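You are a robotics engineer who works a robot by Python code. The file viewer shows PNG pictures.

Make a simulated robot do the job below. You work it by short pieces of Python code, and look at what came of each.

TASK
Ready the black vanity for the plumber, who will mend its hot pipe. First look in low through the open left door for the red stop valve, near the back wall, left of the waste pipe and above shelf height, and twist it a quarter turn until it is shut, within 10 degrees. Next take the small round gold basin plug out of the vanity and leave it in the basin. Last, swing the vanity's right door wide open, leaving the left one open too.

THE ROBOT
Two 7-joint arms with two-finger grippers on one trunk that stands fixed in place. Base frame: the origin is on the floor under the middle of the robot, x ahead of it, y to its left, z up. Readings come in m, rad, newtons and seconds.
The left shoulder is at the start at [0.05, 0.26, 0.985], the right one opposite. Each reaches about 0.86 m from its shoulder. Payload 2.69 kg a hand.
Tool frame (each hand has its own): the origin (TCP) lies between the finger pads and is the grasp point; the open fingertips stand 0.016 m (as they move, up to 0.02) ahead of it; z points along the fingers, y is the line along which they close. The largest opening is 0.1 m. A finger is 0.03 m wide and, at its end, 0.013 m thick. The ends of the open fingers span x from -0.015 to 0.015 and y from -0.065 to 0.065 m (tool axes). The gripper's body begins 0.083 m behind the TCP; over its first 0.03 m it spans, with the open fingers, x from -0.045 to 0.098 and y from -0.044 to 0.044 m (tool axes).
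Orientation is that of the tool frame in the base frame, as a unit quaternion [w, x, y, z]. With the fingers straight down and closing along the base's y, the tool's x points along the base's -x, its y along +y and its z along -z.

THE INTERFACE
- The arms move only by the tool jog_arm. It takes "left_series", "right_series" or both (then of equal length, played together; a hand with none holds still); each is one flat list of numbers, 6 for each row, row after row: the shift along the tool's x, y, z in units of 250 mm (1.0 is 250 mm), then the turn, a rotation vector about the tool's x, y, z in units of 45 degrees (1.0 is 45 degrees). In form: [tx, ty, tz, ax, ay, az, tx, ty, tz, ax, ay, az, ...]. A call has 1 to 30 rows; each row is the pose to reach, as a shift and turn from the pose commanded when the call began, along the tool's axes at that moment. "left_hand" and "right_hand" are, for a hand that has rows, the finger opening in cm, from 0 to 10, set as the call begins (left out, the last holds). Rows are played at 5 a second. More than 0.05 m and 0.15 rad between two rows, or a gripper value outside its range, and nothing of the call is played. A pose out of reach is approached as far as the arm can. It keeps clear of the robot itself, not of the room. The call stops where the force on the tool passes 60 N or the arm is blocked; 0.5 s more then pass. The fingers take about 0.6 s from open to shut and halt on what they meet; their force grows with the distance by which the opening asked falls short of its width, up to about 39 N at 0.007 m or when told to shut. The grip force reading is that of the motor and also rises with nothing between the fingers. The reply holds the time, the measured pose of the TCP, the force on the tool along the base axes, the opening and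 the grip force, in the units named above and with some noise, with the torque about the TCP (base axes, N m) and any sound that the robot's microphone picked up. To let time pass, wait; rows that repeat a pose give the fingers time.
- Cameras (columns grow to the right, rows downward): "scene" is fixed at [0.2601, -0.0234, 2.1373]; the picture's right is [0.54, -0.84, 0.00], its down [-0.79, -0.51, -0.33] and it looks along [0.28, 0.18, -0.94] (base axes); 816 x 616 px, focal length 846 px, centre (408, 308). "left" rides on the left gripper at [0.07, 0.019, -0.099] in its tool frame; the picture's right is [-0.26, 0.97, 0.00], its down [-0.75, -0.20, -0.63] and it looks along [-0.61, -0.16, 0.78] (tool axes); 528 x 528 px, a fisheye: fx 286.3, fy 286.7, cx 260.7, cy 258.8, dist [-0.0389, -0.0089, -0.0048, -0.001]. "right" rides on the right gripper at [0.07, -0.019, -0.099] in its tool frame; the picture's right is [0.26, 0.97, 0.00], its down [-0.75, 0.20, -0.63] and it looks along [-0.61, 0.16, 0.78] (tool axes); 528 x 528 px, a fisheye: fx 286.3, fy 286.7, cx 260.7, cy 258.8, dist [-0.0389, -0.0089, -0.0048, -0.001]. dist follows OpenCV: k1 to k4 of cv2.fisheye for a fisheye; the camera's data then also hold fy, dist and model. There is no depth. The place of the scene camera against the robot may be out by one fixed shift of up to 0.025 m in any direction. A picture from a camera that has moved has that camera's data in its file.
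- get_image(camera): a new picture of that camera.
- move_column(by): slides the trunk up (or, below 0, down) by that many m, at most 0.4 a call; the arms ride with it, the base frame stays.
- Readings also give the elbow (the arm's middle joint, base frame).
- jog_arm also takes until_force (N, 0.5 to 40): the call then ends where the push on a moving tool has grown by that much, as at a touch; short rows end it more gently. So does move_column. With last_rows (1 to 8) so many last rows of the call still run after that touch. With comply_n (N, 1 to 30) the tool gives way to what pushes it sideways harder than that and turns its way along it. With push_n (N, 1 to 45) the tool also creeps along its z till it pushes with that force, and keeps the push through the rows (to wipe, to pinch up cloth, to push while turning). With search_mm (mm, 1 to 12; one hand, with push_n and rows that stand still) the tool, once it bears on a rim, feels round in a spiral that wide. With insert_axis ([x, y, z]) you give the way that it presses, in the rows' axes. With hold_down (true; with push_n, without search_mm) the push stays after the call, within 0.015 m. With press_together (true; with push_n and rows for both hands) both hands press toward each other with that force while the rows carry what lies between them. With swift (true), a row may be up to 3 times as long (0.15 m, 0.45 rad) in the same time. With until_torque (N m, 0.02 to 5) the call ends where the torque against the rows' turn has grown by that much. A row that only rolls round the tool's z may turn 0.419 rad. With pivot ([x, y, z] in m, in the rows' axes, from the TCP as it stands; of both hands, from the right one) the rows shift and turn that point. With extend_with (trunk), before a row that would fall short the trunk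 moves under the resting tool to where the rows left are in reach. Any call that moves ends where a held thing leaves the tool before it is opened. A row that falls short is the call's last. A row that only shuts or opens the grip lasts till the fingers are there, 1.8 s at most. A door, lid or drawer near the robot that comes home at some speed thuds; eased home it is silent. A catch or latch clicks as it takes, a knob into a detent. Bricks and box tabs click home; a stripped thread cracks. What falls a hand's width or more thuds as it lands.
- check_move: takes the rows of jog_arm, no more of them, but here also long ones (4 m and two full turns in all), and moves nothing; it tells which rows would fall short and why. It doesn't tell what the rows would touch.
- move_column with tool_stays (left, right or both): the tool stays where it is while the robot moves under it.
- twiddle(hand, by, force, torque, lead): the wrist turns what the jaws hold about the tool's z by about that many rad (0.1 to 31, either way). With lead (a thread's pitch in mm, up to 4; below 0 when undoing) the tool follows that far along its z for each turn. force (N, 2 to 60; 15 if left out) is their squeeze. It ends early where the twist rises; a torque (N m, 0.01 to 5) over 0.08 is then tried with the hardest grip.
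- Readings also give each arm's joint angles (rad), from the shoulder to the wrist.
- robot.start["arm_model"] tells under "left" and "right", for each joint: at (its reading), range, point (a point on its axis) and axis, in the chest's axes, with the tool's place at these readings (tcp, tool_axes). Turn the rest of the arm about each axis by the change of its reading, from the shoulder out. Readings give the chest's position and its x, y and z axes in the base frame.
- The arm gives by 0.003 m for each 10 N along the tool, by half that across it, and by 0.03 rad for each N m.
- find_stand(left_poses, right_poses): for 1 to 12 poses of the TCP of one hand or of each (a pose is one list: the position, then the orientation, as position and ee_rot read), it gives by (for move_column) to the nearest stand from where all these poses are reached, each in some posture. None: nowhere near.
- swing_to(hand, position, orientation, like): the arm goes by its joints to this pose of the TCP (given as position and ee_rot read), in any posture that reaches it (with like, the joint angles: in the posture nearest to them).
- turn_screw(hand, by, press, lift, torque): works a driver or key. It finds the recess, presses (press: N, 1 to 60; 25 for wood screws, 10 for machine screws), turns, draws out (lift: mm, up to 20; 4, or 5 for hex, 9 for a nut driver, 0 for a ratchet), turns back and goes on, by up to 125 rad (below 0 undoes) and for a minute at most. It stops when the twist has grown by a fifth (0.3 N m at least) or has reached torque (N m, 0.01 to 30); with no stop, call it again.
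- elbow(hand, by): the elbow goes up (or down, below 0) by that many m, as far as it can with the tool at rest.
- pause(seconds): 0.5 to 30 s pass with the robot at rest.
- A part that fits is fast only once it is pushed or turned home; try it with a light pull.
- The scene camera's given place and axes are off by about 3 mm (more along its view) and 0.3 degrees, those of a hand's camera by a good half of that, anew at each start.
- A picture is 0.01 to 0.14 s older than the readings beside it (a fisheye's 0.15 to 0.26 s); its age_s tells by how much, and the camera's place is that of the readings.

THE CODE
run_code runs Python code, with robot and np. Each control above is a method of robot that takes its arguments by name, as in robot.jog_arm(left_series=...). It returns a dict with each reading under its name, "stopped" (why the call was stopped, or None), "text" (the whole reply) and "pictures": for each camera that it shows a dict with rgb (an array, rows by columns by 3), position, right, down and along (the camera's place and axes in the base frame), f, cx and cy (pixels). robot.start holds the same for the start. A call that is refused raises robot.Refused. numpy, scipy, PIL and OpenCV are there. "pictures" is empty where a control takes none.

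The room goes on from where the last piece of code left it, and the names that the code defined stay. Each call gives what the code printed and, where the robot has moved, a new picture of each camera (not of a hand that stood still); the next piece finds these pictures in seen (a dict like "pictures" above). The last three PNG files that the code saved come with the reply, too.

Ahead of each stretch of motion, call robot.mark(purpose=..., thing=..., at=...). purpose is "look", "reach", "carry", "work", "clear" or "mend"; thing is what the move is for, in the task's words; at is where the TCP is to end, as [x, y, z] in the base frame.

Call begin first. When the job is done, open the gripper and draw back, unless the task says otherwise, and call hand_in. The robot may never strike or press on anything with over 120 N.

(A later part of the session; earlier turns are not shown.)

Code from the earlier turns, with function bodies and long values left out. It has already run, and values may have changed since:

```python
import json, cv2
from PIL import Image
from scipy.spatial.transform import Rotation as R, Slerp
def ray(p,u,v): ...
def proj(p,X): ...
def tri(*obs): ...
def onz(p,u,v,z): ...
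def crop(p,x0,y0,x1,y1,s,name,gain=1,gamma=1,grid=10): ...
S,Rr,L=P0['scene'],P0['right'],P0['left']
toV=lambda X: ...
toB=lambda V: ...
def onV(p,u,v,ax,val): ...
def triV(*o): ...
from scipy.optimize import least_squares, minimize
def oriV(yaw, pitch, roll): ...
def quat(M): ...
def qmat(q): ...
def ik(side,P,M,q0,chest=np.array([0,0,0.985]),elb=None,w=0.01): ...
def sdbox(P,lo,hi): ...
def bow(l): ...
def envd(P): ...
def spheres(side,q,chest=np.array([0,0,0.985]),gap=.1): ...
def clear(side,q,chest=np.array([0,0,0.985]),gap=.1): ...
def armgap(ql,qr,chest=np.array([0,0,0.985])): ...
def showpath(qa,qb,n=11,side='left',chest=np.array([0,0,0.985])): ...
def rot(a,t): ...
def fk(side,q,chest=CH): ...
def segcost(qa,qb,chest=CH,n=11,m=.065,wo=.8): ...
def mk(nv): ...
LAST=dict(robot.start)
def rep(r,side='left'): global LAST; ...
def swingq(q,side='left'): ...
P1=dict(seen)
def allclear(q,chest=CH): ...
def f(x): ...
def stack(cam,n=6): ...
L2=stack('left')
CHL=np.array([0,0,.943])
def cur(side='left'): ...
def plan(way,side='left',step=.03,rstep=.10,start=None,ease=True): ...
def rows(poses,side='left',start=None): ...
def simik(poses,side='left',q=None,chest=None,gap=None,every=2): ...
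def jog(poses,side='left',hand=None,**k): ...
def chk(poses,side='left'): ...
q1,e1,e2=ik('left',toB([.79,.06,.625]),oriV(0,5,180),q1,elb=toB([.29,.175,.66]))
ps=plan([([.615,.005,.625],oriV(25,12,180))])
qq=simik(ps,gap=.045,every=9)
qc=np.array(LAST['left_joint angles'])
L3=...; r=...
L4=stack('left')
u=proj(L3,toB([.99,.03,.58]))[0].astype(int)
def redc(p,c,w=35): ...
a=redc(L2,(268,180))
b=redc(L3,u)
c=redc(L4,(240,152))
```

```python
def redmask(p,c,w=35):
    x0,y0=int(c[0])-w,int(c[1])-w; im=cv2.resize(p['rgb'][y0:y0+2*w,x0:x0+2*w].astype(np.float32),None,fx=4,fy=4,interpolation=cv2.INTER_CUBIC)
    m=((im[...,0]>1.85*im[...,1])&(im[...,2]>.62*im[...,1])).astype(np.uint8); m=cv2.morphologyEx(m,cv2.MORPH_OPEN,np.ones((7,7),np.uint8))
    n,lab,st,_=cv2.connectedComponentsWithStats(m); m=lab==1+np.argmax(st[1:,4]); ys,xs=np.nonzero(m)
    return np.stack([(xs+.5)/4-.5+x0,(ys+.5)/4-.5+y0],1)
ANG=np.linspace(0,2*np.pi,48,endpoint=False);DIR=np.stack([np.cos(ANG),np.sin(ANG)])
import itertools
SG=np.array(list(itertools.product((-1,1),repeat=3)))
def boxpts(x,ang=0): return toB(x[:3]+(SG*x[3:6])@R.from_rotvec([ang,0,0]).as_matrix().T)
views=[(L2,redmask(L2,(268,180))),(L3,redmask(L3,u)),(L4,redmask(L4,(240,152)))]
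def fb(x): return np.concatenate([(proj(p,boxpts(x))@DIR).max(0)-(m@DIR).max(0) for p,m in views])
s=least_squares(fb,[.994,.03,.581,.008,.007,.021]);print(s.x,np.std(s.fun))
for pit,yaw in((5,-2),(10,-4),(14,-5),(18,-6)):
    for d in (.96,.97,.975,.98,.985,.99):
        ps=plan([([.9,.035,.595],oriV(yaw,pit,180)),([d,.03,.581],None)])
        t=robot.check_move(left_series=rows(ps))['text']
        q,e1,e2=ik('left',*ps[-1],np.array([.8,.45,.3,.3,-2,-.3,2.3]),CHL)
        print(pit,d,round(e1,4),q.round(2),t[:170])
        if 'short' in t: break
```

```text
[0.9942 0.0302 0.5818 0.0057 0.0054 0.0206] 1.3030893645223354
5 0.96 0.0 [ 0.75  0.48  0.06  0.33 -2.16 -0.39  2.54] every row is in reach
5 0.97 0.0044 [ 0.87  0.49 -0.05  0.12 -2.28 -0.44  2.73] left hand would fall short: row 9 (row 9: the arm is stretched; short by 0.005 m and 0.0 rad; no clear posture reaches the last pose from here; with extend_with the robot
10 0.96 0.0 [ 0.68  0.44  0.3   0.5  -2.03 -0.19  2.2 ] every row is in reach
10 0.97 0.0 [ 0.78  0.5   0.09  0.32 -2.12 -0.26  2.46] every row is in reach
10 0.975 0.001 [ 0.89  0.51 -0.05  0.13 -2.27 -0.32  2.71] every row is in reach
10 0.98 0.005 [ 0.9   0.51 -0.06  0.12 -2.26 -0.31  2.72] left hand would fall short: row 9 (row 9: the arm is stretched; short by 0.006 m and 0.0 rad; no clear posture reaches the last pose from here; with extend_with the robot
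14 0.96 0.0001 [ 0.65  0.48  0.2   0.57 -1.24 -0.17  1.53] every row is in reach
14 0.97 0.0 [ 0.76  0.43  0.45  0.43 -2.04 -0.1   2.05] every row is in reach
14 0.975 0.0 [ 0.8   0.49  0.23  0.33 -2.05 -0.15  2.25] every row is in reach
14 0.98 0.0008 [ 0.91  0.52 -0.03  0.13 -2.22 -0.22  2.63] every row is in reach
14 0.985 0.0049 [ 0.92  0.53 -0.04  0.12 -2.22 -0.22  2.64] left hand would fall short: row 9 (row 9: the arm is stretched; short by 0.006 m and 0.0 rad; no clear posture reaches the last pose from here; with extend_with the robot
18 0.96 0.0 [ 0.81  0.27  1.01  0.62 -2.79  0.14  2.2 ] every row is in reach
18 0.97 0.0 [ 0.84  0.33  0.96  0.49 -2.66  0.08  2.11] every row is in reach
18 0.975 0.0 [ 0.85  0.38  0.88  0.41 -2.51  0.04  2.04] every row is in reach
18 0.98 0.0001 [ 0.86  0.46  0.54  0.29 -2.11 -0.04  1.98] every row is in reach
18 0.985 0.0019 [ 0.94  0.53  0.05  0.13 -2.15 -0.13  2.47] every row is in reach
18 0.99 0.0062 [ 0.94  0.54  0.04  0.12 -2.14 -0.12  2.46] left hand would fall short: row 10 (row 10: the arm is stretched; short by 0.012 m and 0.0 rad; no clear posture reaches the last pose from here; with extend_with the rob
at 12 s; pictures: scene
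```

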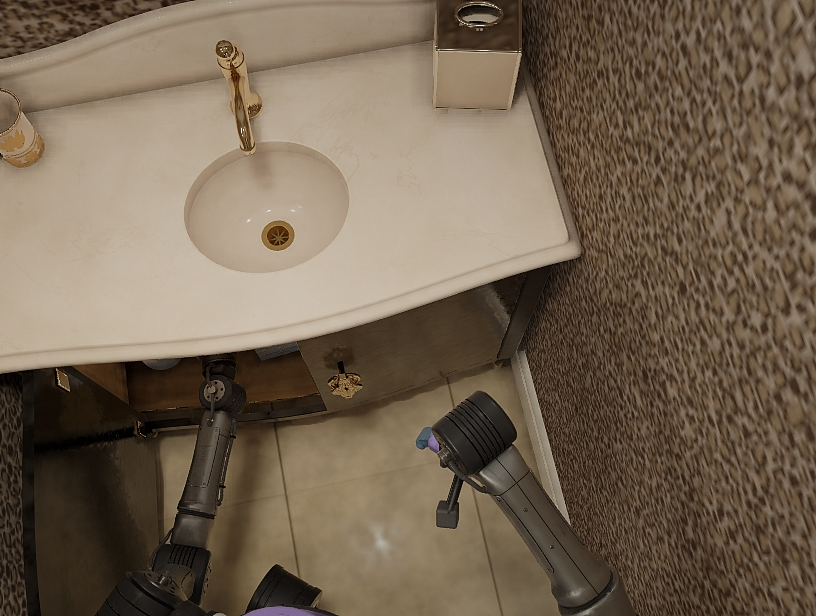

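```python
def overlay(p,pts,name,s=2,gain=2,gamma=.7,box=None):
    im=(np.clip(p['rgb']/255*gain,0,1)**gamma*255).astype(np.uint8)
    x0,y0,x1,y1=box or (0,0,im.shape[1],im.shape[0])
    im=cv2.resize(im[y0:y1,x0:x1],None,fx=s,fy=s,interpolation=cv2.INTER_CUBIC)
    for a in proj(p,toB(np.array(pts))): cv2.circle(im,(int((a[0]+.5-x0)*s),int((a[1]+.5-y0)*s)),1,(0,255,0),-1)
    Image.fromarray(im).save(name)
E=[[.84+.14*np.cos(a)*np.cos(b),-.1+.16*np.sin(a)*np.cos(b),.84-.18*np.sin(b)] for a in np.linspace(0,6.28,40) for b in np.linspace(0,1.5,10)]
overlay(L2,E,'a.png');overlay(L4,E,'b.png')
ps=plan([([.945,.034,.591],oriV(-5,16,180))]); qq=simik(ps); simik([(toB([.98,.03,.581]),oriV(-5,16,180))],q=qq)
```

```text
0 [0.804 0.057 0.585] elb [0.3   0.17  0.623] [ 0.08  0.19  0.4   1.43 -1.11 -0.37  1.28] err 0.0 (0.068, 'elbow', 'ldoor')
2 [0.844 0.05  0.586] elb [0.343 0.173 0.638] [ 0.17  0.3   0.34  1.3  -0.94 -0.39  1.18] err 0.0 (0.065, 'elbow', 'ldoor')
4 [0.891 0.043 0.589] elb [0.393 0.169 0.663] [ 0.31  0.41  0.25  1.11 -0.77 -0.37  1.11] err 0.0 (0.047, 'body', 'basin')
6 [0.931 0.036 0.59 ] elb [0.435 0.157 0.693] [ 0.47  0.49  0.17  0.89 -0.66 -0.32  1.06] err 0.0 (0.035, 'body', 'basin')
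7 [0.945 0.034 0.591] elb [0.449 0.15  0.706] [ 0.53  0.51  0.14  0.8  -0.64 -0.29  1.04] err 0.0 (0.03, 'body', 'basin')
0 [0.98  0.03  0.581] elb [0.497 0.106 0.77 ] [ 0.85  0.52  0.06  0.26 -1.82 -0.16  2.18] err 0.0 (0.014, 'wrist', 'basin')
at 12 s; pictures: a.png, b.png
```

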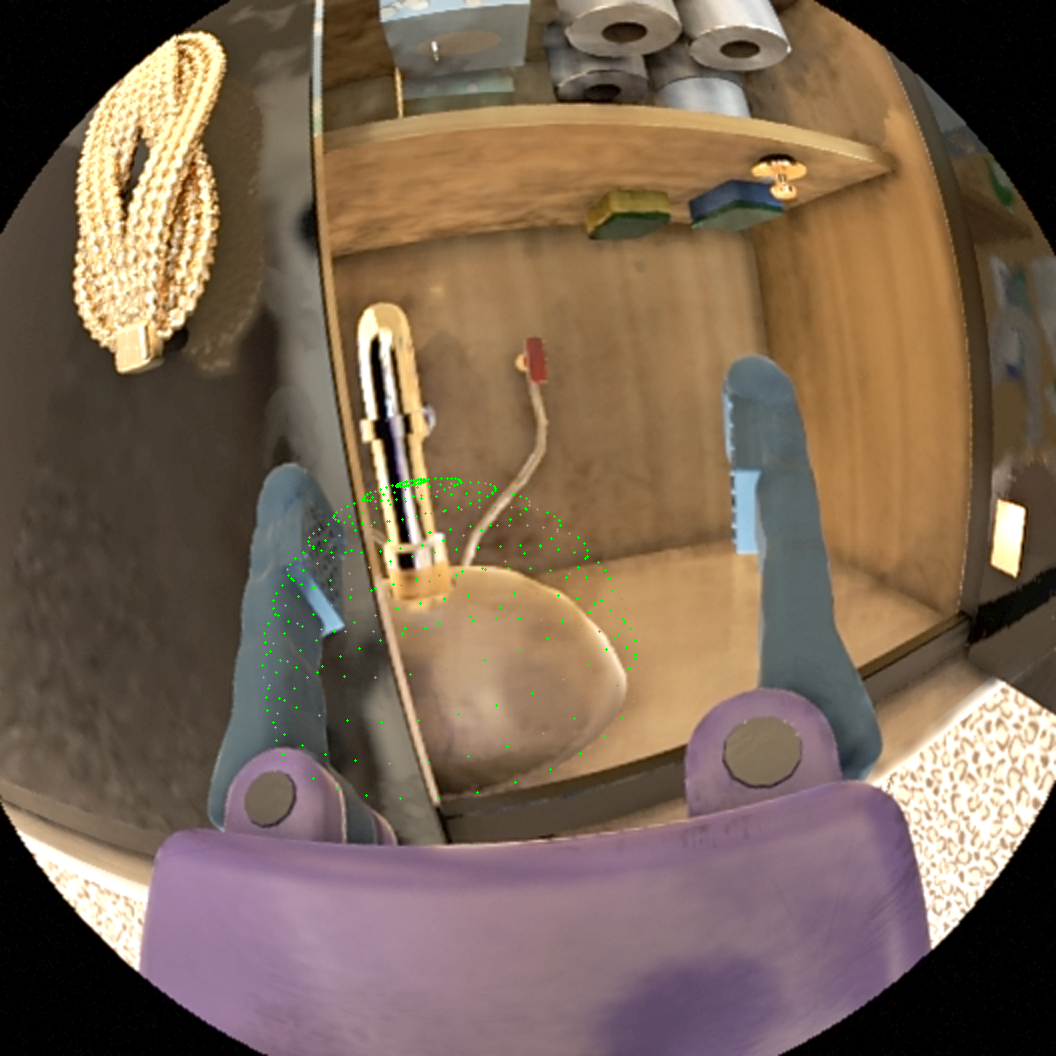

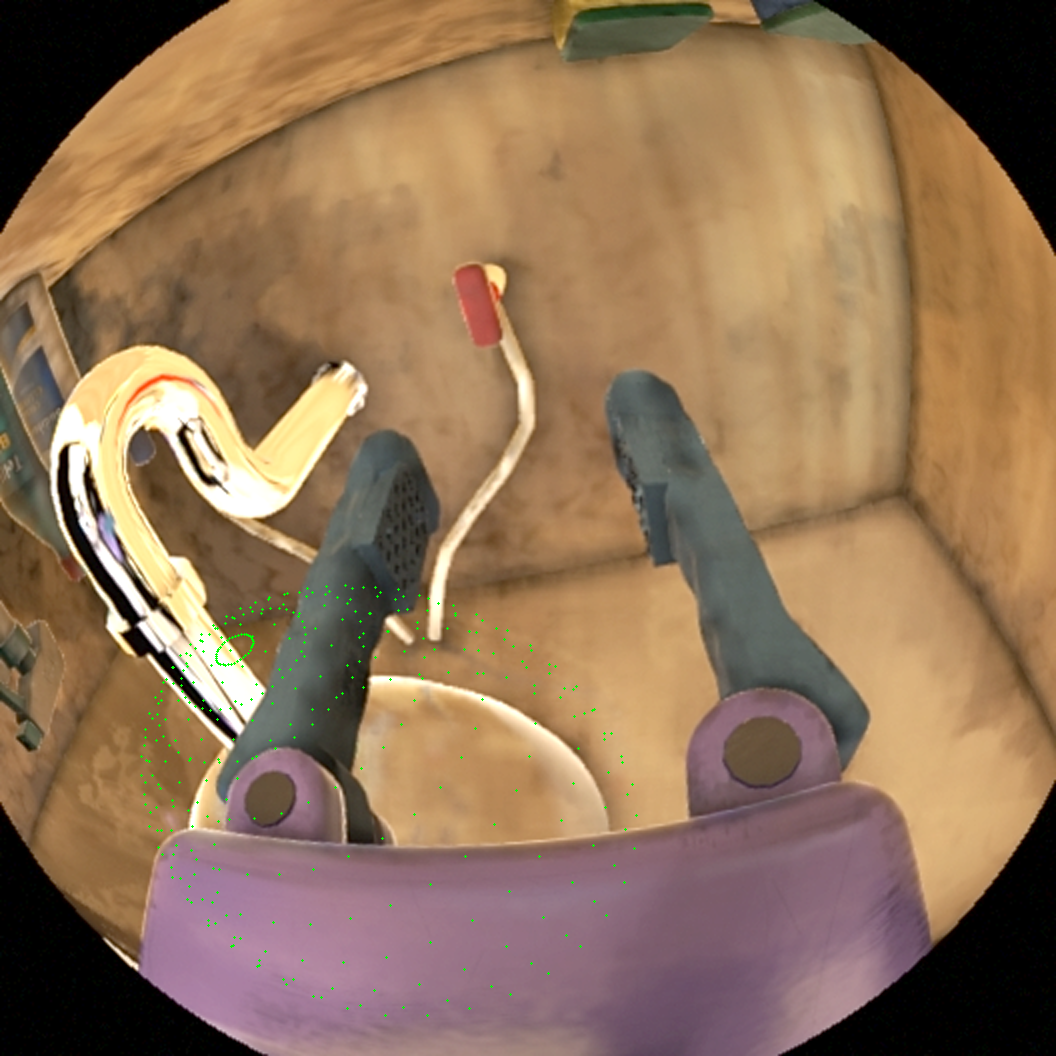

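```python
_envd=envd
def envd(P):
    D=_envd(P); D['basin']=(np.linalg.norm((P-[.82,-.10,.85])/[.125,.155,.13],axis=1)-1)*.13+np.where(P[:,2]>.84,1,0)
    D['pipe']=sdbox(P,[.79,-.125,.52],[1.06,-.078,.75]); return D
print('drain',triV((P1['scene'],278,236),(L,413,163)))
robot.mark(purpose='reach',thing='red stop valve',at=toB([.98,.03,.581]).tolist())
r=jog(ps,hand=3.6)
L5=stack('left')
u5=proj(L5,toB([.994,.03,.582]))[0].astype(int);print(u5)
crop(L5,u5[0]-80,u5[1]-70,u5[0]+80,u5[1]+90,6,'a.png',gain=2.5,gamma=.8,grid=10)
```

```text
drain (array([ 0.836 , -0.0998,  0.7153]), [0.0031, 0.0031])
t 13.7 stop None | tcp [0.9461 0.0338 0.591 ] z [ 0.957 -0.083 -0.277] x [-0.276  0.024 -0.961] 
  elb [0.449 0.145 0.705] q [ 0.541  0.501  0.152  0.789 -0.628 -0.286  1.014] F [-0.5 -0.1 -0.1] T [ 0.   -0.04  0.03] gap 0.0362 0.0 chest 0.943 (0.064, 'wrist', 'basin')
[263 203]
at 14 s; pictures: scene, left, a.png
```

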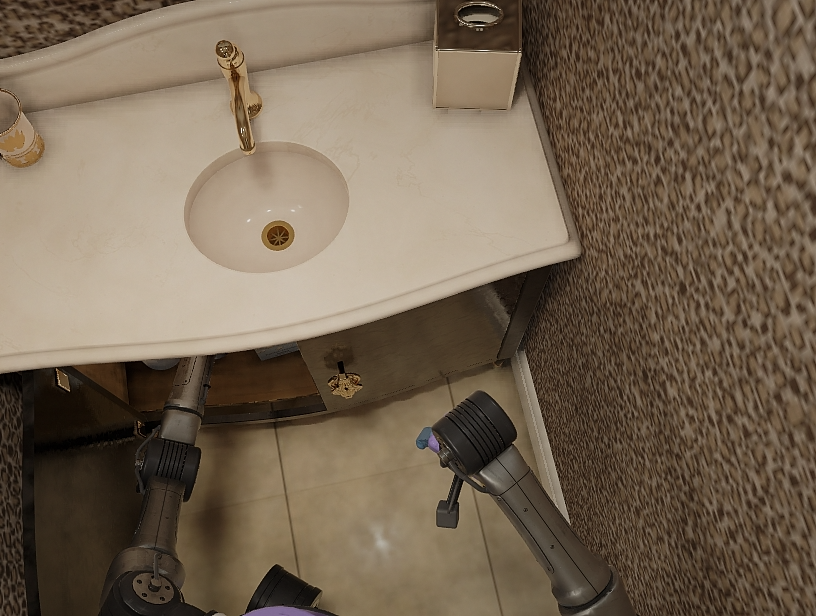

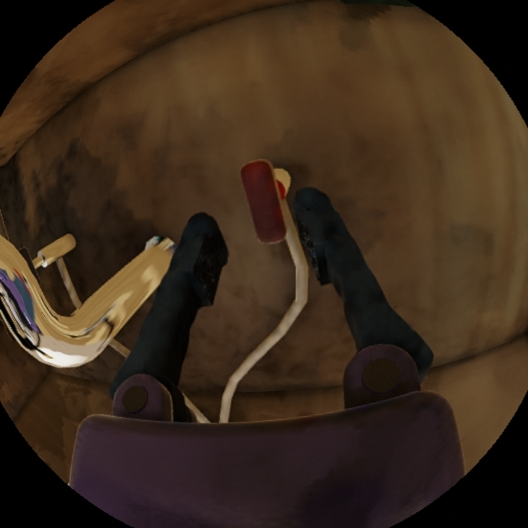

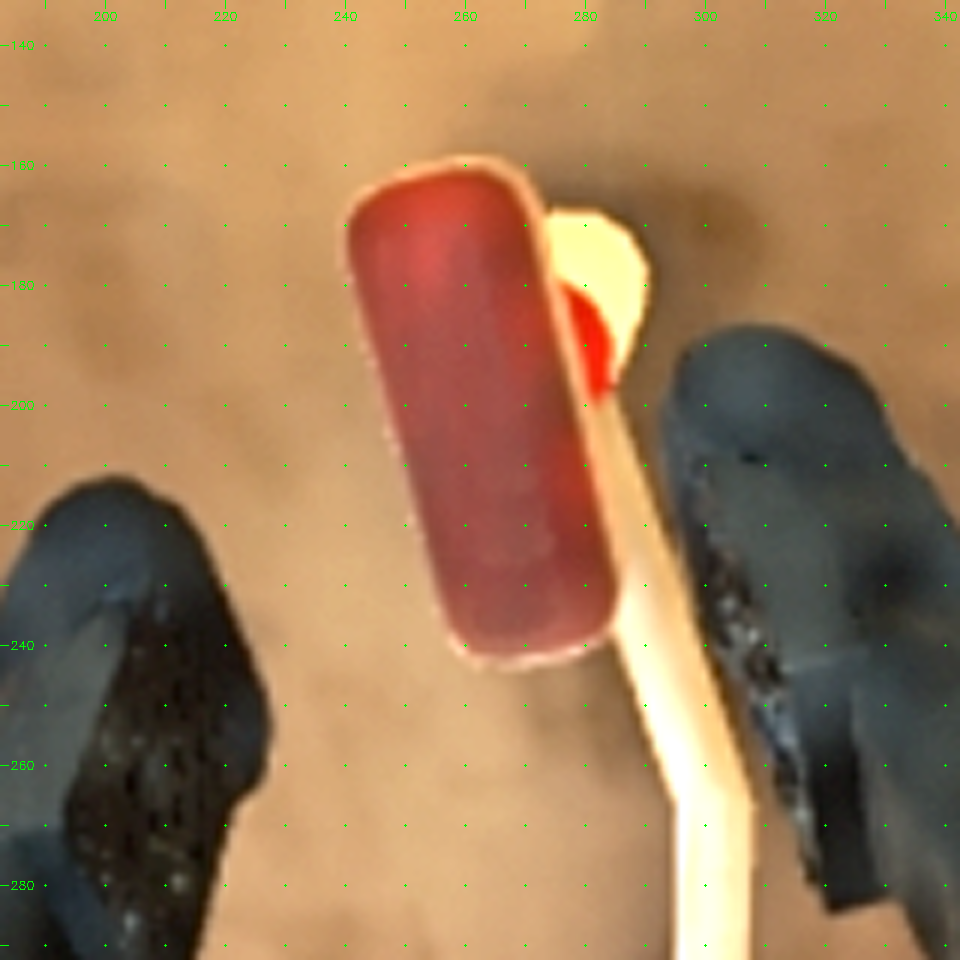

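```python
poly5=np.array([[240.5,168],[244,163.5],[252,160],[262,158.5],[268,160],[271.5,165],[278,194],[286,229],[285.5,237],[281,240.5],[272,243],[262,243.5],[257.5,240],[248,205],[240,174]])
poly4=np.array([[226.3,136],[229,132.5],[235,130.6],[240,131],[242,134],[251,166],[250,171],[246,172.8],[239,173.5],[236,171],[226,140]])
poly3=np.array([[214.3,100],[217,96.8],[223,94.7],[229,95],[231,98],[240,129],[239,134],[235,136.5],[228,137.8],[224.5,135],[214.2,104]])
poly2=np.array([[262.3,169.5],[264,168.2],[270,168.3],[271.2,170],[273,188],[272,190.5],[266,190.8],[264.3,189]])
def fb(x,views):
    o=[]
    for p,m in views:
        c=boxpts(x,x[7]); dist=np.linalg.norm(toB(x[:3])-p['position'])
        o.append((proj(p,c)@DIR).max(0)+x[6]*286/dist-(m@DIR).max(0))
    return np.concatenate(o)
for vs in ([(L2,poly2),(L3,poly3),(L4,poly4),(L5,poly5)],[(L3,poly3),(L4,poly4),(L5,poly5)],[(L3,poly3),(L5,poly5)]):
    s=least_squares(fb,[.994,.03,.581,.005,.004,.018,.003,0],args=(vs,));print(s.x,np.std(s.fun),'front',s.x[0]-abs(s.x[3])-s.x[6])
print('flange',triV((L2,261.5,181),(L3,236.3,110),(L4,244.7,139),(L5,278.5,179.5)))
```

```text
[0.9933 0.0311 0.5806 0.0032 0.0035 0.0192 0.0051 0.0087] 0.5465480045891413 front 0.9849839359365979
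[0.993  0.0311 0.5806 0.0025 0.0036 0.0192 0.0051 0.0111] 0.5852554914778216 front 0.9852763724973214
[0.9933 0.0312 0.5806 0.0031 0.0037 0.0194 0.005  0.0105] 0.6138014953223135 front 0.9853342901800951
flange (array([1.0843, 0.0305, 0.5811]), [0.0009, 0.0013, 0.0009, 0.0001])
at 14 s; pictures: none, as the robot has not moved
```

```python
VC=np.array([.992,.031,.5807]); Mv=oriV(-4,16,180); zv=toV(Mv[:,2])
T=VC-.0115*zv; print(T)
ps=plan([(T,Mv)],step=.012); simik(ps,every=9); chk(ps)
robot.mark(purpose='reach',thing='red stop valve',at=toB(T).tolist())
r=jog(ps,until_force=8)
if not r['stopped'] and np.linalg.norm(toV(r['left_position'])-T)<.004:
    r=robot.jog_arm(left_series=[0]*6,left_hand=0.9); rep(r); print(r['text'][-300:])
L6=stack('left')
crop(L6,170,150,350,330,6,'a.png',gain=2.5,gamma=.8,grid=10)
```

```text
[0.981  0.0318 0.5839]
0 [0.952 0.034 0.59 ] elb [0.454 0.14  0.711] [ 0.58  0.49  0.17  0.74 -0.68 -0.26  1.03] err 0.0 (0.063, 'wrist', 'basin')
4 [0.981 0.032 0.584] elb [0.497 0.105 0.769] [ 0.85  0.52  0.09  0.27 -1.74 -0.16  2.07] err 0.0 (0.044, 'fore', 'rail')
every row is in reach
t 15.6 stop None | tcp [0.9778 0.0318 0.5816] z [ 0.958 -0.067 -0.278] x [-0.278  0.022 -0.96 ] 
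  elb [0.492 0.106 0.766] q [ 0.836  0.508  0.138  0.288 -1.749 -0.155  2.03 ] F [-0.1 -0.8  0.6] T [ 0.02 -0.05  0.01] gap 0.0362 0.2 chest 0.9431 (0.048, 'fore', 'rail')
t 16.1 stop None | tcp [0.9792 0.0349 0.5814] z [ 0.959 -0.065 -0.277] x [-0.276  0.022 -0.961] 
  elb [0.495 0.108 0.767] q [ 0.836  0.511  0.136  0.286 -1.754 -0.155  2.037] F [3.  4.4 0.3] T [ 0.01  0.14 -0.01] gap 0.0182 34.8 chest 0.9432 (0.048, 'fore', 'rail')
.342, 1.185, -1.171, 1.979, -1.887]
right_elbow: [0.3369, -0.2646, 1.1047]
left joints allow a turn about the tool's z of: [5.585, -1.047]
trunk travel left (down, up): [0.0, 0.323]
chest position: [0.0001, 0.0006, 0.9432]
chest axes: [[1.0, 0.0, -0.0001], [0.0, 1.0, -0.0003], [0.0001, 0.0003, 1.0]]
at 16 s; pictures: scene, left, a.png
```

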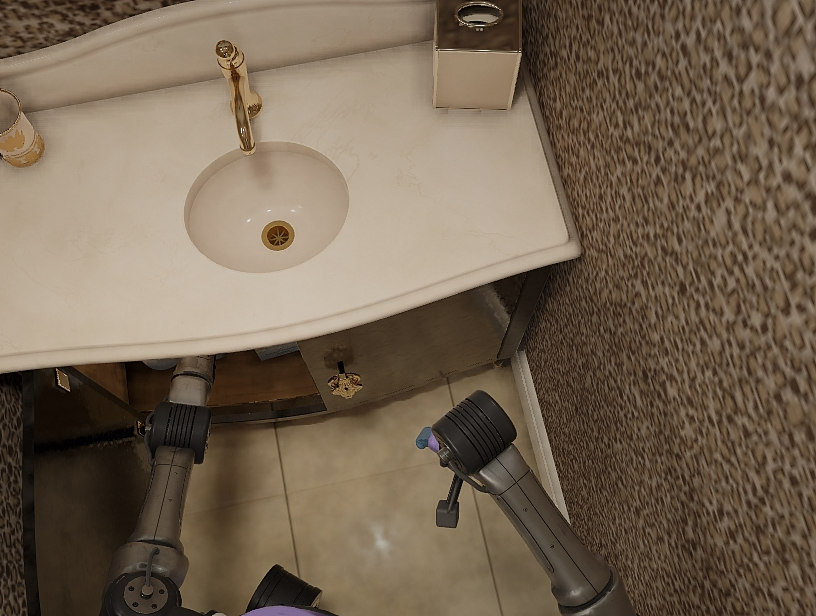

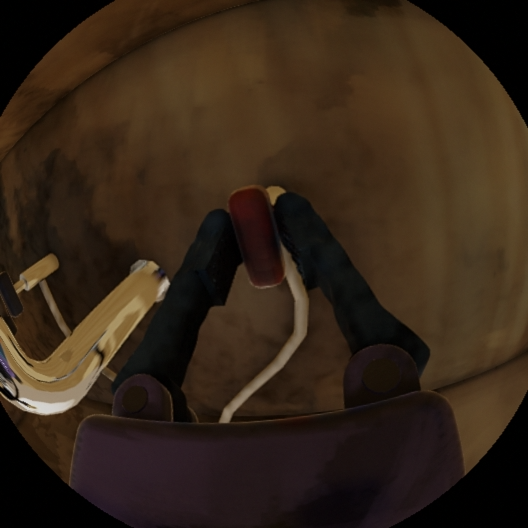

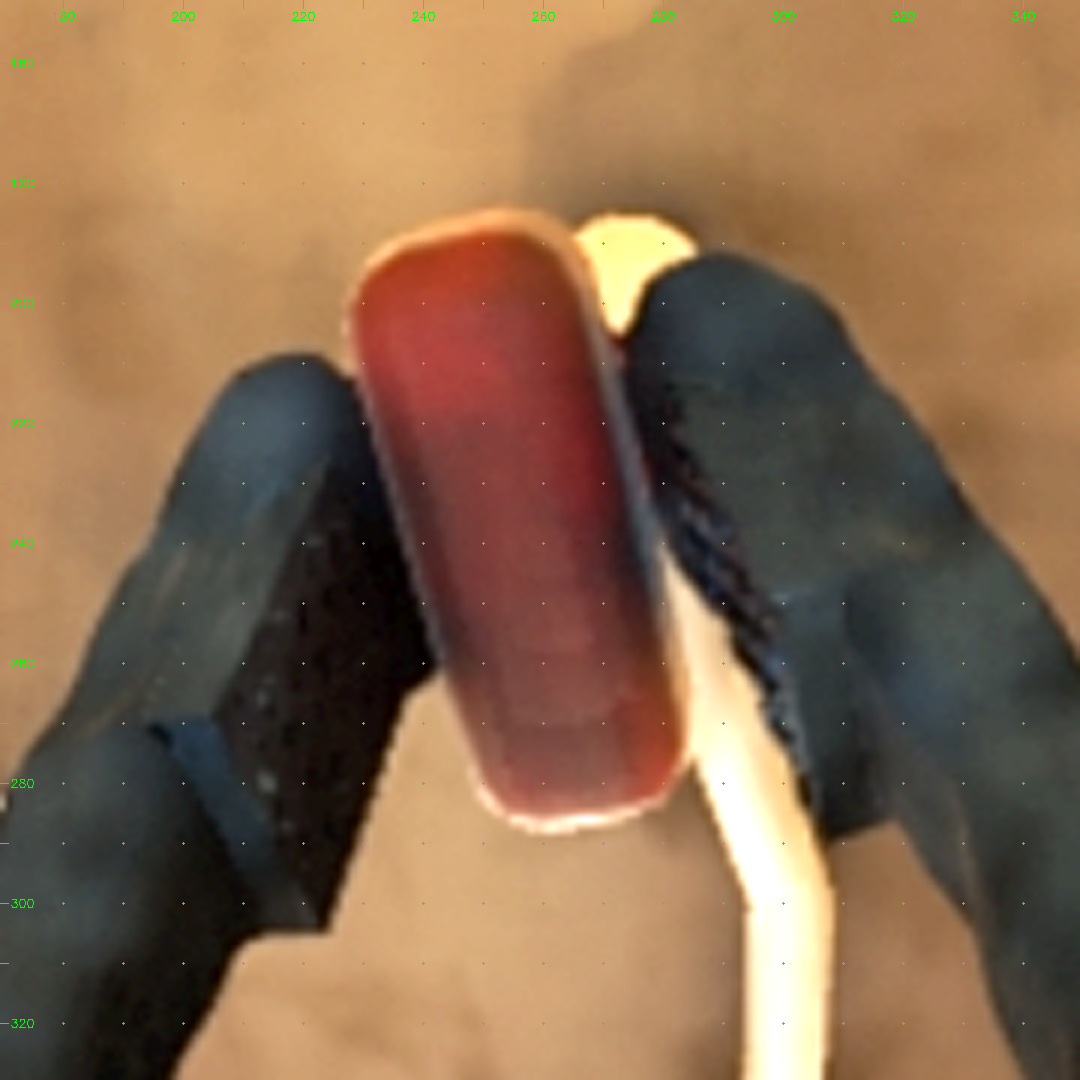

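```python
robot.mark(purpose='work',thing='red stop valve',at=LAST['left_position'])
ser=[]
for i in range(1,16): ser+=[0,0.002/.25*min(1,i/3),0,0,0,i*6/45]
print(robot.check_move(left_series=ser)['text'])
r=robot.jog_arm(left_series=ser,until_torque=0.7); rep(r); print(r['text'][:200],r['text'][-300:])
L7=stack('left')
crop(L7,170,150,350,330,6,'a.png',gain=2.5,gamma=.8,grid=10)
```

```text
every row is in reach
t 19.7 stop None | tcp [0.9796 0.0356 0.5834] z [ 0.963 -0.058 -0.264] x [ 0.059  0.998 -0.004] 
  elb [0.491 0.103 0.762] q [ 0.831  0.49   0.267  0.304 -1.908 -0.15   0.501] F [-3.7  5.2  0.8] T [-0.13 -0.22  0.38] gap 0.0193 38.8 chest 0.9424 (0.051, 'fore', 'rail')
time_s: 19.7
left_position: [0.67, 0.7155, 0.5834]
left_ee_rot: [0.251, 0.326, 0.725, 0.552]
left_wrist_force: [-6.3, 1.1, 0.8]
left_wrist_torque: [0.06, -0.25, 0.38]
left_finger_gap: 0.0193
left_grip 1.34, 1.182, -1.171, 1.981, -1.887]
right_elbow: [0.3383, -0.2632, 1.1049]
left joints allow a turn about the tool's z of: [4.014, -2.618]
trunk travel left (down, up): [0.0, 0.323]
chest position: [0.0007, 0.0004, 0.9424]
chest axes: [[1.0, 0.0, 0.0004], [0.0, 1.0, -0.0001], [-0.0004, 0.0001, 1.0]]
at 20 s; pictures: scene, left, a.png
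```

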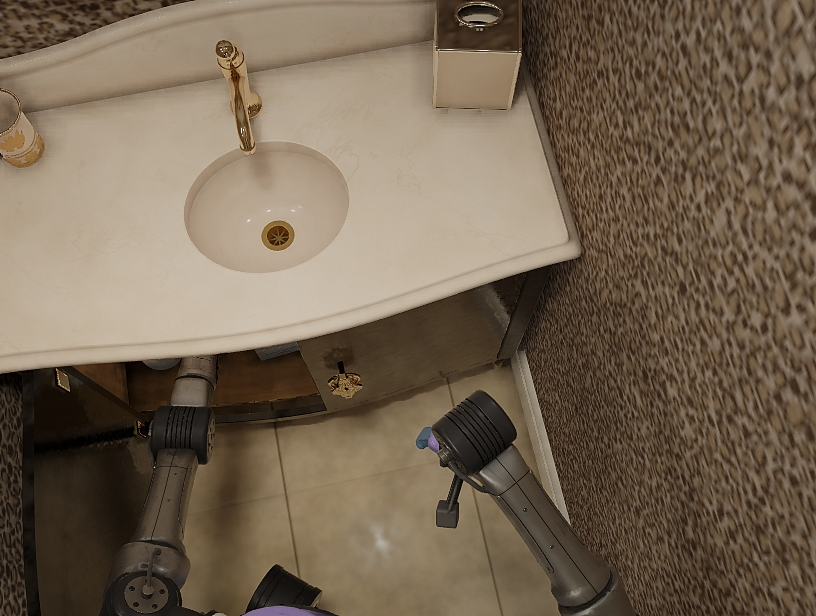

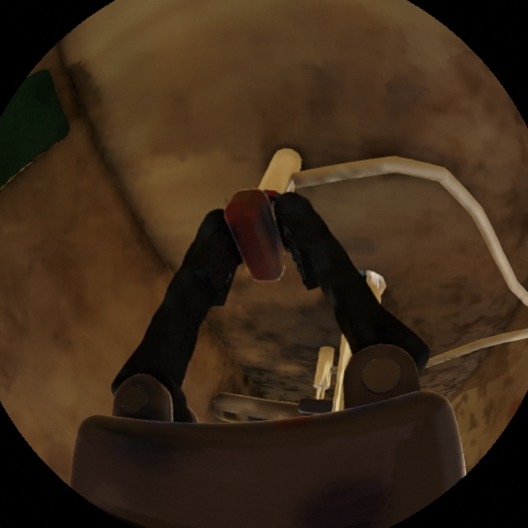

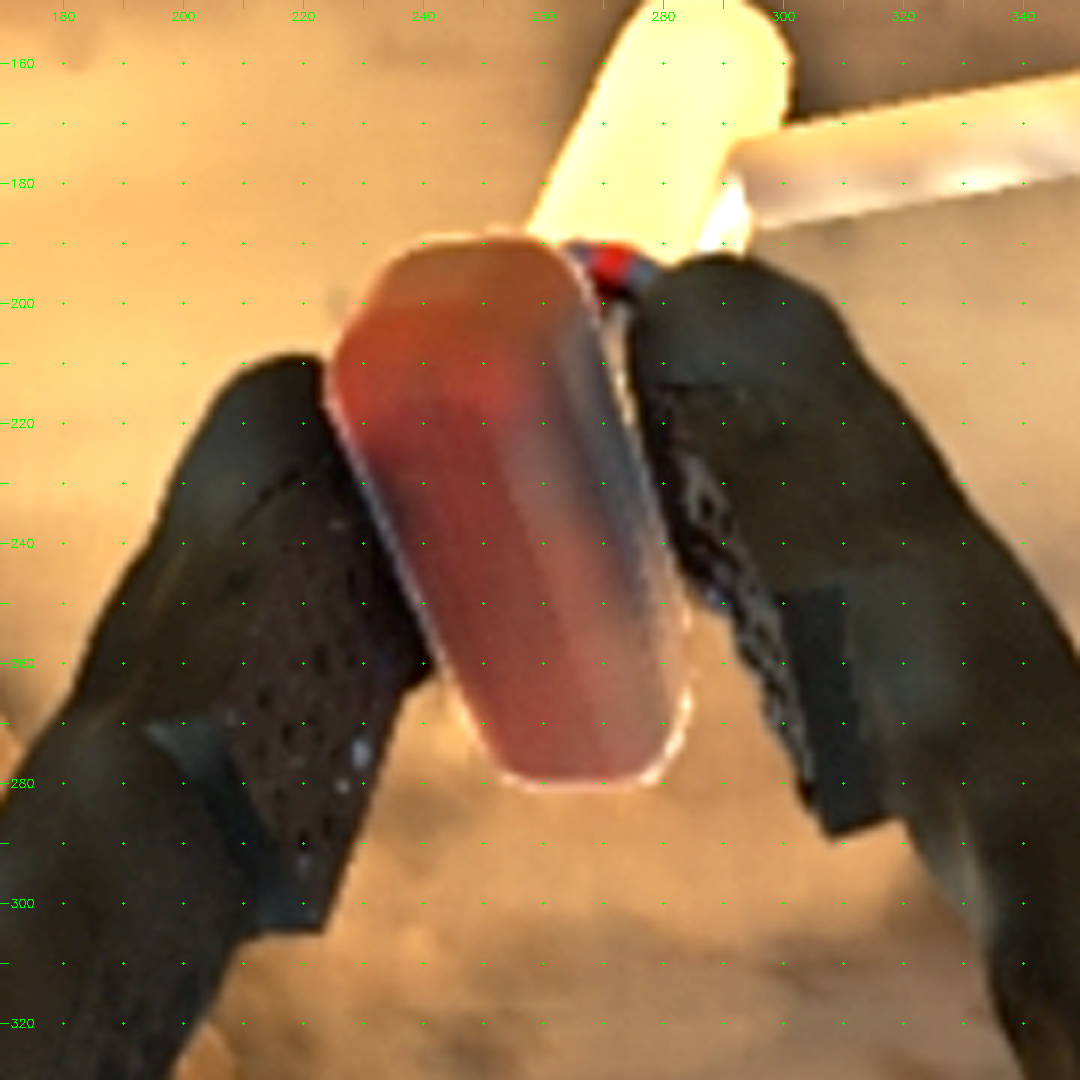

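```python
poly7=np.array([[224,211],[226,206],[234,193],[240,189.5],[257,188],[263,191],[269,203],[284,255],[284.5,268],[280,278],[276,280.5],[256,281],[252,278],[224.5,217]])
poly6=np.array([[227,203],[230,194],[236,189.5],[253,184],[261,186],[266,191],[269,200],[285,265],[285,275],[280,284],[263,288],[254,286.5],[249,280],[228,210]])
x0=np.array([0.9933,0.0311,0.5806,0.0032,0.0035,0.0192,0.0051,0])
def fitang(p,poly,a0):
    def f(y):
        x=x0.copy();x[:3]=y[:3];x[7]=y[3];return fb(x,[(p,poly)])
    s=least_squares(f,np.r_[x0[:3],a0]);print(s.x[:3],np.degrees(s.x[3]),np.std(s.fun))
fitang(L6,poly6,0);fitang(L7,poly7,1.5)
```

```text
[0.9912 0.031  0.5818] 0.1257226938255482 0.40340164086457786
[0.9894 0.0321 0.5768] 90.99134511859224 0.690370550204355
at 20 s; pictures: none, as the robot has not moved
```

```python
print('towel ring',onV(P1['left'],480,97,1,-.607))
print('plug base',onV(L2,388,80,2,.42),'disc',triV((L2,389,84.5),(Rr,472.5,171)),'knob',triV((L2,391,95),(Rr,475,172)))
print('blue sponge near corner',onV(L2,365,90,2,.42),onV(Rr,472,187,2,.42),'yellow',onV(L2,305,95,2,.42),onV(Rr,451,209,2,.42))
print('basin rim',[onV(P1['scene'],u,v,2,.86).round(3) for u,v in((184,218),(349,192),(260,141),(270,272))])
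_envd2=envd
def envd(P):
    D=_envd2(P); D['sponges']=sdbox(P,[.865,.06,.4],[1.02,.3,.46]); D['faucet']=sdbox(P,[.865,-.118,.945],[1.05,-.08,1.1]); return D
p,M=cur(); back=toV(p)-.055*toV(M[:,2])
for yaw in (10,30):
    Mg=oriV(yaw,68,0); G=np.array([.806,.235,.45]); pre=G-.075*toV(Mg[:,2])
    ps=plan([(back,None),([.85,.11,.585],oriV(yaw/2,36,315)),(pre,Mg)],rstep=.12); print(len(ps))
    qq=simik(ps,gap=.045,every=3); simik([(toB(G),Mg)],q=qq,gap=.045)
```

```text
towel ring [-0.1627 -0.607   1.0446]
plug base [0.8181 0.2367 0.42  ] disc (array([0.8118, 0.2378, 0.4314]), [0.0049, 0.0049]) knob (array([0.8029, 0.2318, 0.455 ]), [0.0062, 0.0062])
blue sponge near corner [0.889  0.2261 0.42  ] [0.8818 0.238  0.42  ] yellow [0.9347 0.1167 0.42  ] [0.9322 0.1239 0.42  ]
basin rim [array([0.833, 0.04 , 0.86 ]), array([ 0.824, -0.236,  0.86 ]), array([ 0.951, -0.105,  0.86 ]), array([ 0.708, -0.085,  0.86 ])]
21
0 [0.963 0.036 0.589] elb [0.463 0.038 0.748] [ 0.9   0.23  1.29  0.62 -2.22  0.14 -0.22] err 0.0 (0.058, 'wrist', 'basin')
3 [0.917 0.041 0.598] elb [ 0.426 -0.027  0.753] [ 0.96  0.    1.54  1.03 -2.63  0.36 -0.08] err 0.0 (0.065, 'wrist', 'basin')
6 [0.886 0.061 0.595] elb [ 0.441 -0.063  0.818] [ 1.21 -0.04  1.94  1.23 -2.86  0.51 -0.51] err 0.0 (0.04, 'fore', 'counter')
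9 [0.86  0.096 0.588] elb [ 0.509 -0.01   0.946] [ 1.63  0.25  2.57  1.34 -2.86  0.51 -1.69] err 0.013 (-0.027, 'fore', 'counter')
12 [0.832 0.134 0.577] elb [ 0.511 -0.005  0.963] [ 1.69  0.26  2.57  1.4  -2.86  0.34 -2.07] err 0.038 (-0.037, 'fore', 'counter')
15 [0.807 0.174 0.555] elb [0.519 0.012 0.974] [ 1.73  0.32  2.57  1.39 -2.86  0.12 -2.41] err 0.071 (-0.048, 'fore', 'counter')
18 [0.788 0.21  0.532] elb [0.531 0.057 1.002] [ 1.83  0.46  2.57  1.39 -2.86 -0.11 -2.81] err 0.088 (-0.053, 'fore', 'counter')
20 [0.778 0.23  0.52 ] elb [0.535 0.061 0.987] [ 1.78  0.47  2.57  1.34 -2.86 -0.18 -2.88] err 0.09 (-0.051, 'fore', 'counter')
0 [0.806 0.235 0.45 ] elb [0.536 0.055 0.921] [ 1.56  0.46  2.57  1.11 -2.86 -0.25 -2.88] err 0.123 (-0.043, 'fore', 'counter')
20
0 [0.963 0.036 0.589] elb [0.463 0.039 0.748] [ 0.89  0.23  1.28  0.62 -2.22  0.14 -0.22] err 0.0 (0.058, 'wrist', 'basin')
3 [0.917 0.041 0.598] elb [ 0.426 -0.027  0.753] [ 0.96  0.    1.54  1.03 -2.63  0.35 -0.08] err 0.0 (0.064, 'wrist', 'basin')
6 [0.885 0.062 0.595] elb [ 0.437 -0.067  0.817] [ 1.2  -0.06  1.91  1.22 -2.86  0.42 -0.47] err 0.0 (0.042, 'fore', 'counter')
9 [0.859 0.099 0.588] elb [ 0.483 -0.049  0.916] [ 1.53  0.09  2.35  1.32 -2.86  0.34 -1.35] err 0.0 (-0.018, 'fore', 'counter')
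12 [0.83  0.137 0.574] elb [0.515 0.004 0.971] [ 1.72  0.29  2.57  1.39 -2.86  0.23 -1.98] err 0.001 (-0.046, 'fore', 'counter')
15 [0.805 0.177 0.55 ] elb [0.523 0.022 0.973] [ 1.73  0.35  2.57  1.35 -2.86  0.   -2.24] err 0.035 (-0.05, 'fore', 'counter')
18 [0.786 0.212 0.526] elb [0.533 0.048 0.973] [ 1.73  0.44  2.57  1.29 -2.86 -0.2  -2.49] err 0.054 (-0.053, 'fore', 'counter')
19 [0.782 0.221 0.52 ] elb [0.535 0.055 0.972] [ 1.73  0.46  2.57  1.28 -2.86 -0.25 -2.56] err 0.056 (-0.052, 'fore', 'counter')
0 [0.806 0.235 0.45 ] elb [0.524 0.051 0.861] [ 1.35  0.42  2.57  0.91 -2.86 -0.3  -2.3 ] err 0.077 (-0.012, 'fore', 'counter')
at 20 s; pictures: none, as the robot has not moved
```

```python
p,M=cur(); back=toV(p)-.05*toV(M[:,2])+np.array([0,-.002,-.004])
ps=[(p,M),(p,M)]+plan([(back,None)],step=.015)
simik(ps,gap=.05,every=1)
robot.mark(purpose='clear',thing='red stop valve',at=toB(back).tolist())
r=robot.jog_arm(left_series=[0]*6,left_hand=5.5); rep(r)
r=jog(plan([(back,None)],step=.02))
L8=stack('left')
u8=proj(L8,toB([.994,.03,.582]))[0].astype(int);print(u8)
crop(L8,u8[0]-70,u8[1]-70,u8[0]+70,u8[1]+70,7,'a.png',gain=2.5,gamma=.8,grid=10)
```

```text
0 [0.98  0.036 0.583] elb [0.491 0.103 0.759] [ 0.82  0.48  0.3   0.32 -1.89 -0.14  0.46] err 0.0 (0.053, 'fore', 'rail')
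1 [0.98  0.036 0.583] elb [0.491 0.103 0.759] [ 0.82  0.48  0.3   0.32 -1.89 -0.14  0.46] err 0.0 (0.053, 'fore', 'rail')
2 [0.972 0.036 0.585] elb [0.472 0.081 0.741] [ 0.8   0.36  0.78  0.48 -1.81 -0.03 -0.1 ] err 0.0 (0.058, 'wrist', 'basin')
3 [0.961 0.036 0.587] elb [0.461 0.038 0.747] [ 0.89  0.22  1.28  0.63 -2.23  0.14 -0.21] err 0.0 (0.06, 'wrist', 'basin')
4 [0.95  0.036 0.589] elb [0.451 0.016 0.748] [ 0.91  0.15  1.4   0.75 -2.4   0.21 -0.15] err 0.0 (0.06, 'wrist', 'basin')
5 [0.939 0.036 0.591] elb [0.442 0.    0.748] [ 0.93  0.1   1.46  0.85 -2.49  0.26 -0.12] err 0.0 (0.062, 'wrist', 'basin')
6 [0.931 0.037 0.593] elb [ 0.435 -0.009  0.748] [ 0.93  0.06  1.48  0.91 -2.53  0.29 -0.11] err 0.0 (0.063, 'wrist', 'basin')
t 20.8 stop None | tcp [0.9795 0.0354 0.5834] z [ 0.963 -0.06  -0.261] x [ 0.061  0.998 -0.004] 
  elb [0.492 0.105 0.759] q [ 0.827  0.489  0.272  0.309 -1.906 -0.15   0.492] F [ 0.3 -0.3 -0.1] T [0.   0.   0.02] gap 0.055 0.2 chest 0.9424 (0.052, 'fore', 'rail')
t 21.5 stop None | tcp [0.9787 0.0354 0.5819] z [ 0.959 -0.07  -0.275] x [0.073 0.997 0.001] 
  elb [0.484 0.1   0.757] q [ 0.815  0.466  0.415  0.353 -1.855 -0.098  0.302] F [0.8 0.  0.4] T [ 0.01  0.01 -0.01] gap 0.055 0.1 chest 0.9424 (0.053, 'wrist', 'basin')
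[270 229]
at 21 s; pictures: scene, left, a.png
```

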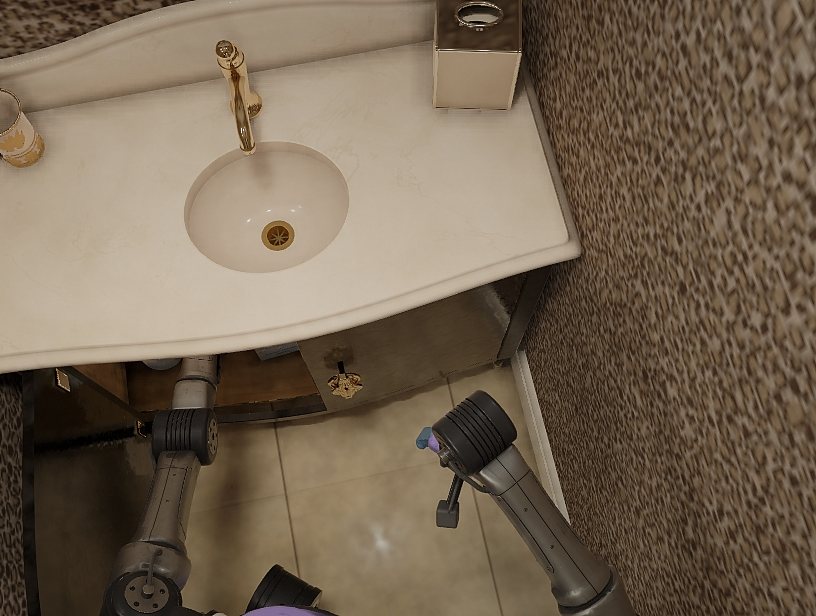

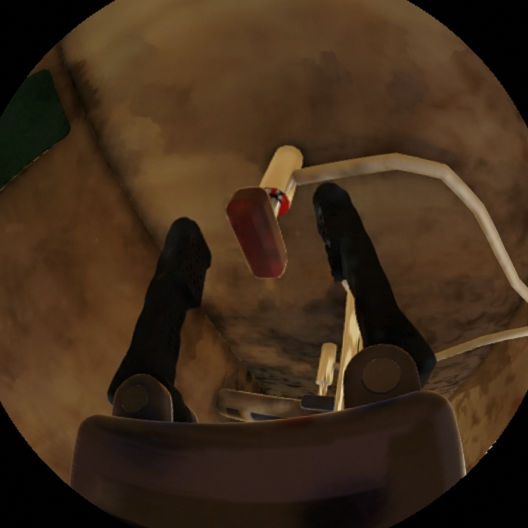

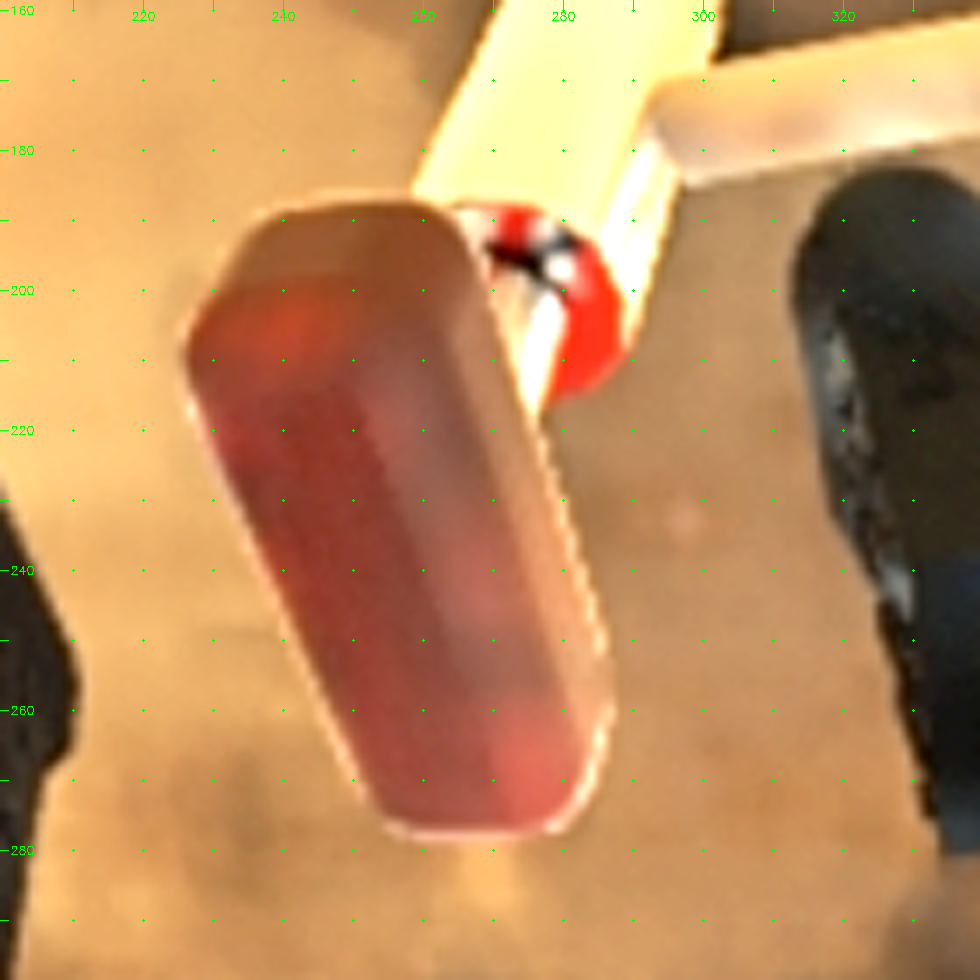

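```python
print(r['text'])
poly8=np.array([[225.5,210],[227,204],[235,191],[240,187.5],[255,186],[263,187.5],[268,194],[286,250],[287,262],[283,274],[279,277.5],[258,278.3],[254,276],[226,216]])
fitang(L8,poly8,1.5)
chk(plan([(back,None)],step=.02)); chk(plan([(back,None)],step=.005))
```

```text
time_s: 21.5
left_position: [0.6695, 0.7147, 0.5819]
left_ee_rot: [0.251, 0.334, 0.725, 0.547]
left_wrist_force: [0.6, 0.6, 0.4]
left_wrist_torque: [0.0, 0.01, -0.01]
left_finger_gap: 0.055
left_grip_force: 0.1
left_joint angles: [0.815, 0.466, 0.415, 0.353, -1.855, -0.098, 0.302]
left_elbow: [0.2725, 0.4119, 0.7566]
left hand out of reach, approached as far as the arm can: row 1 (row 1: the arm is stretched; short by 0.009 m and 0.0 rad)
right_position: [0.4458, 0.0052, 1.0357]
right_ee_rot: [0.0, 0.001, 1.0, 0.0]
right_wrist_force: [0.2, -0.1, 0.2]
right_wrist_torque: [-0.02, 0.0, 0.0]
right_finger_gap: 0.0999
right_grip_force: 0.0
right_joint angles: [2.075, 0.072, -1.34, 1.182, -1.171, 1.981, -1.887]
right_elbow: [0.3383, -0.2632, 1.1049]
left joints allow a turn about the tool's z of: [3.84, -2.793]
trunk travel left (down, up): [0.0, 0.323]
chest position: [0.0009, 0.0004, 0.9424]
chest axes: [[1.0, 0.0, 0.0], [0.0, 1.0, 0.0], [0.0, 0.0, 1.0]]
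[0.9886 0.0315 0.5778] 90.78265224153111 0.6667741374774883
every row is in reach
every row is in reach
at 21 s; pictures: scene
```

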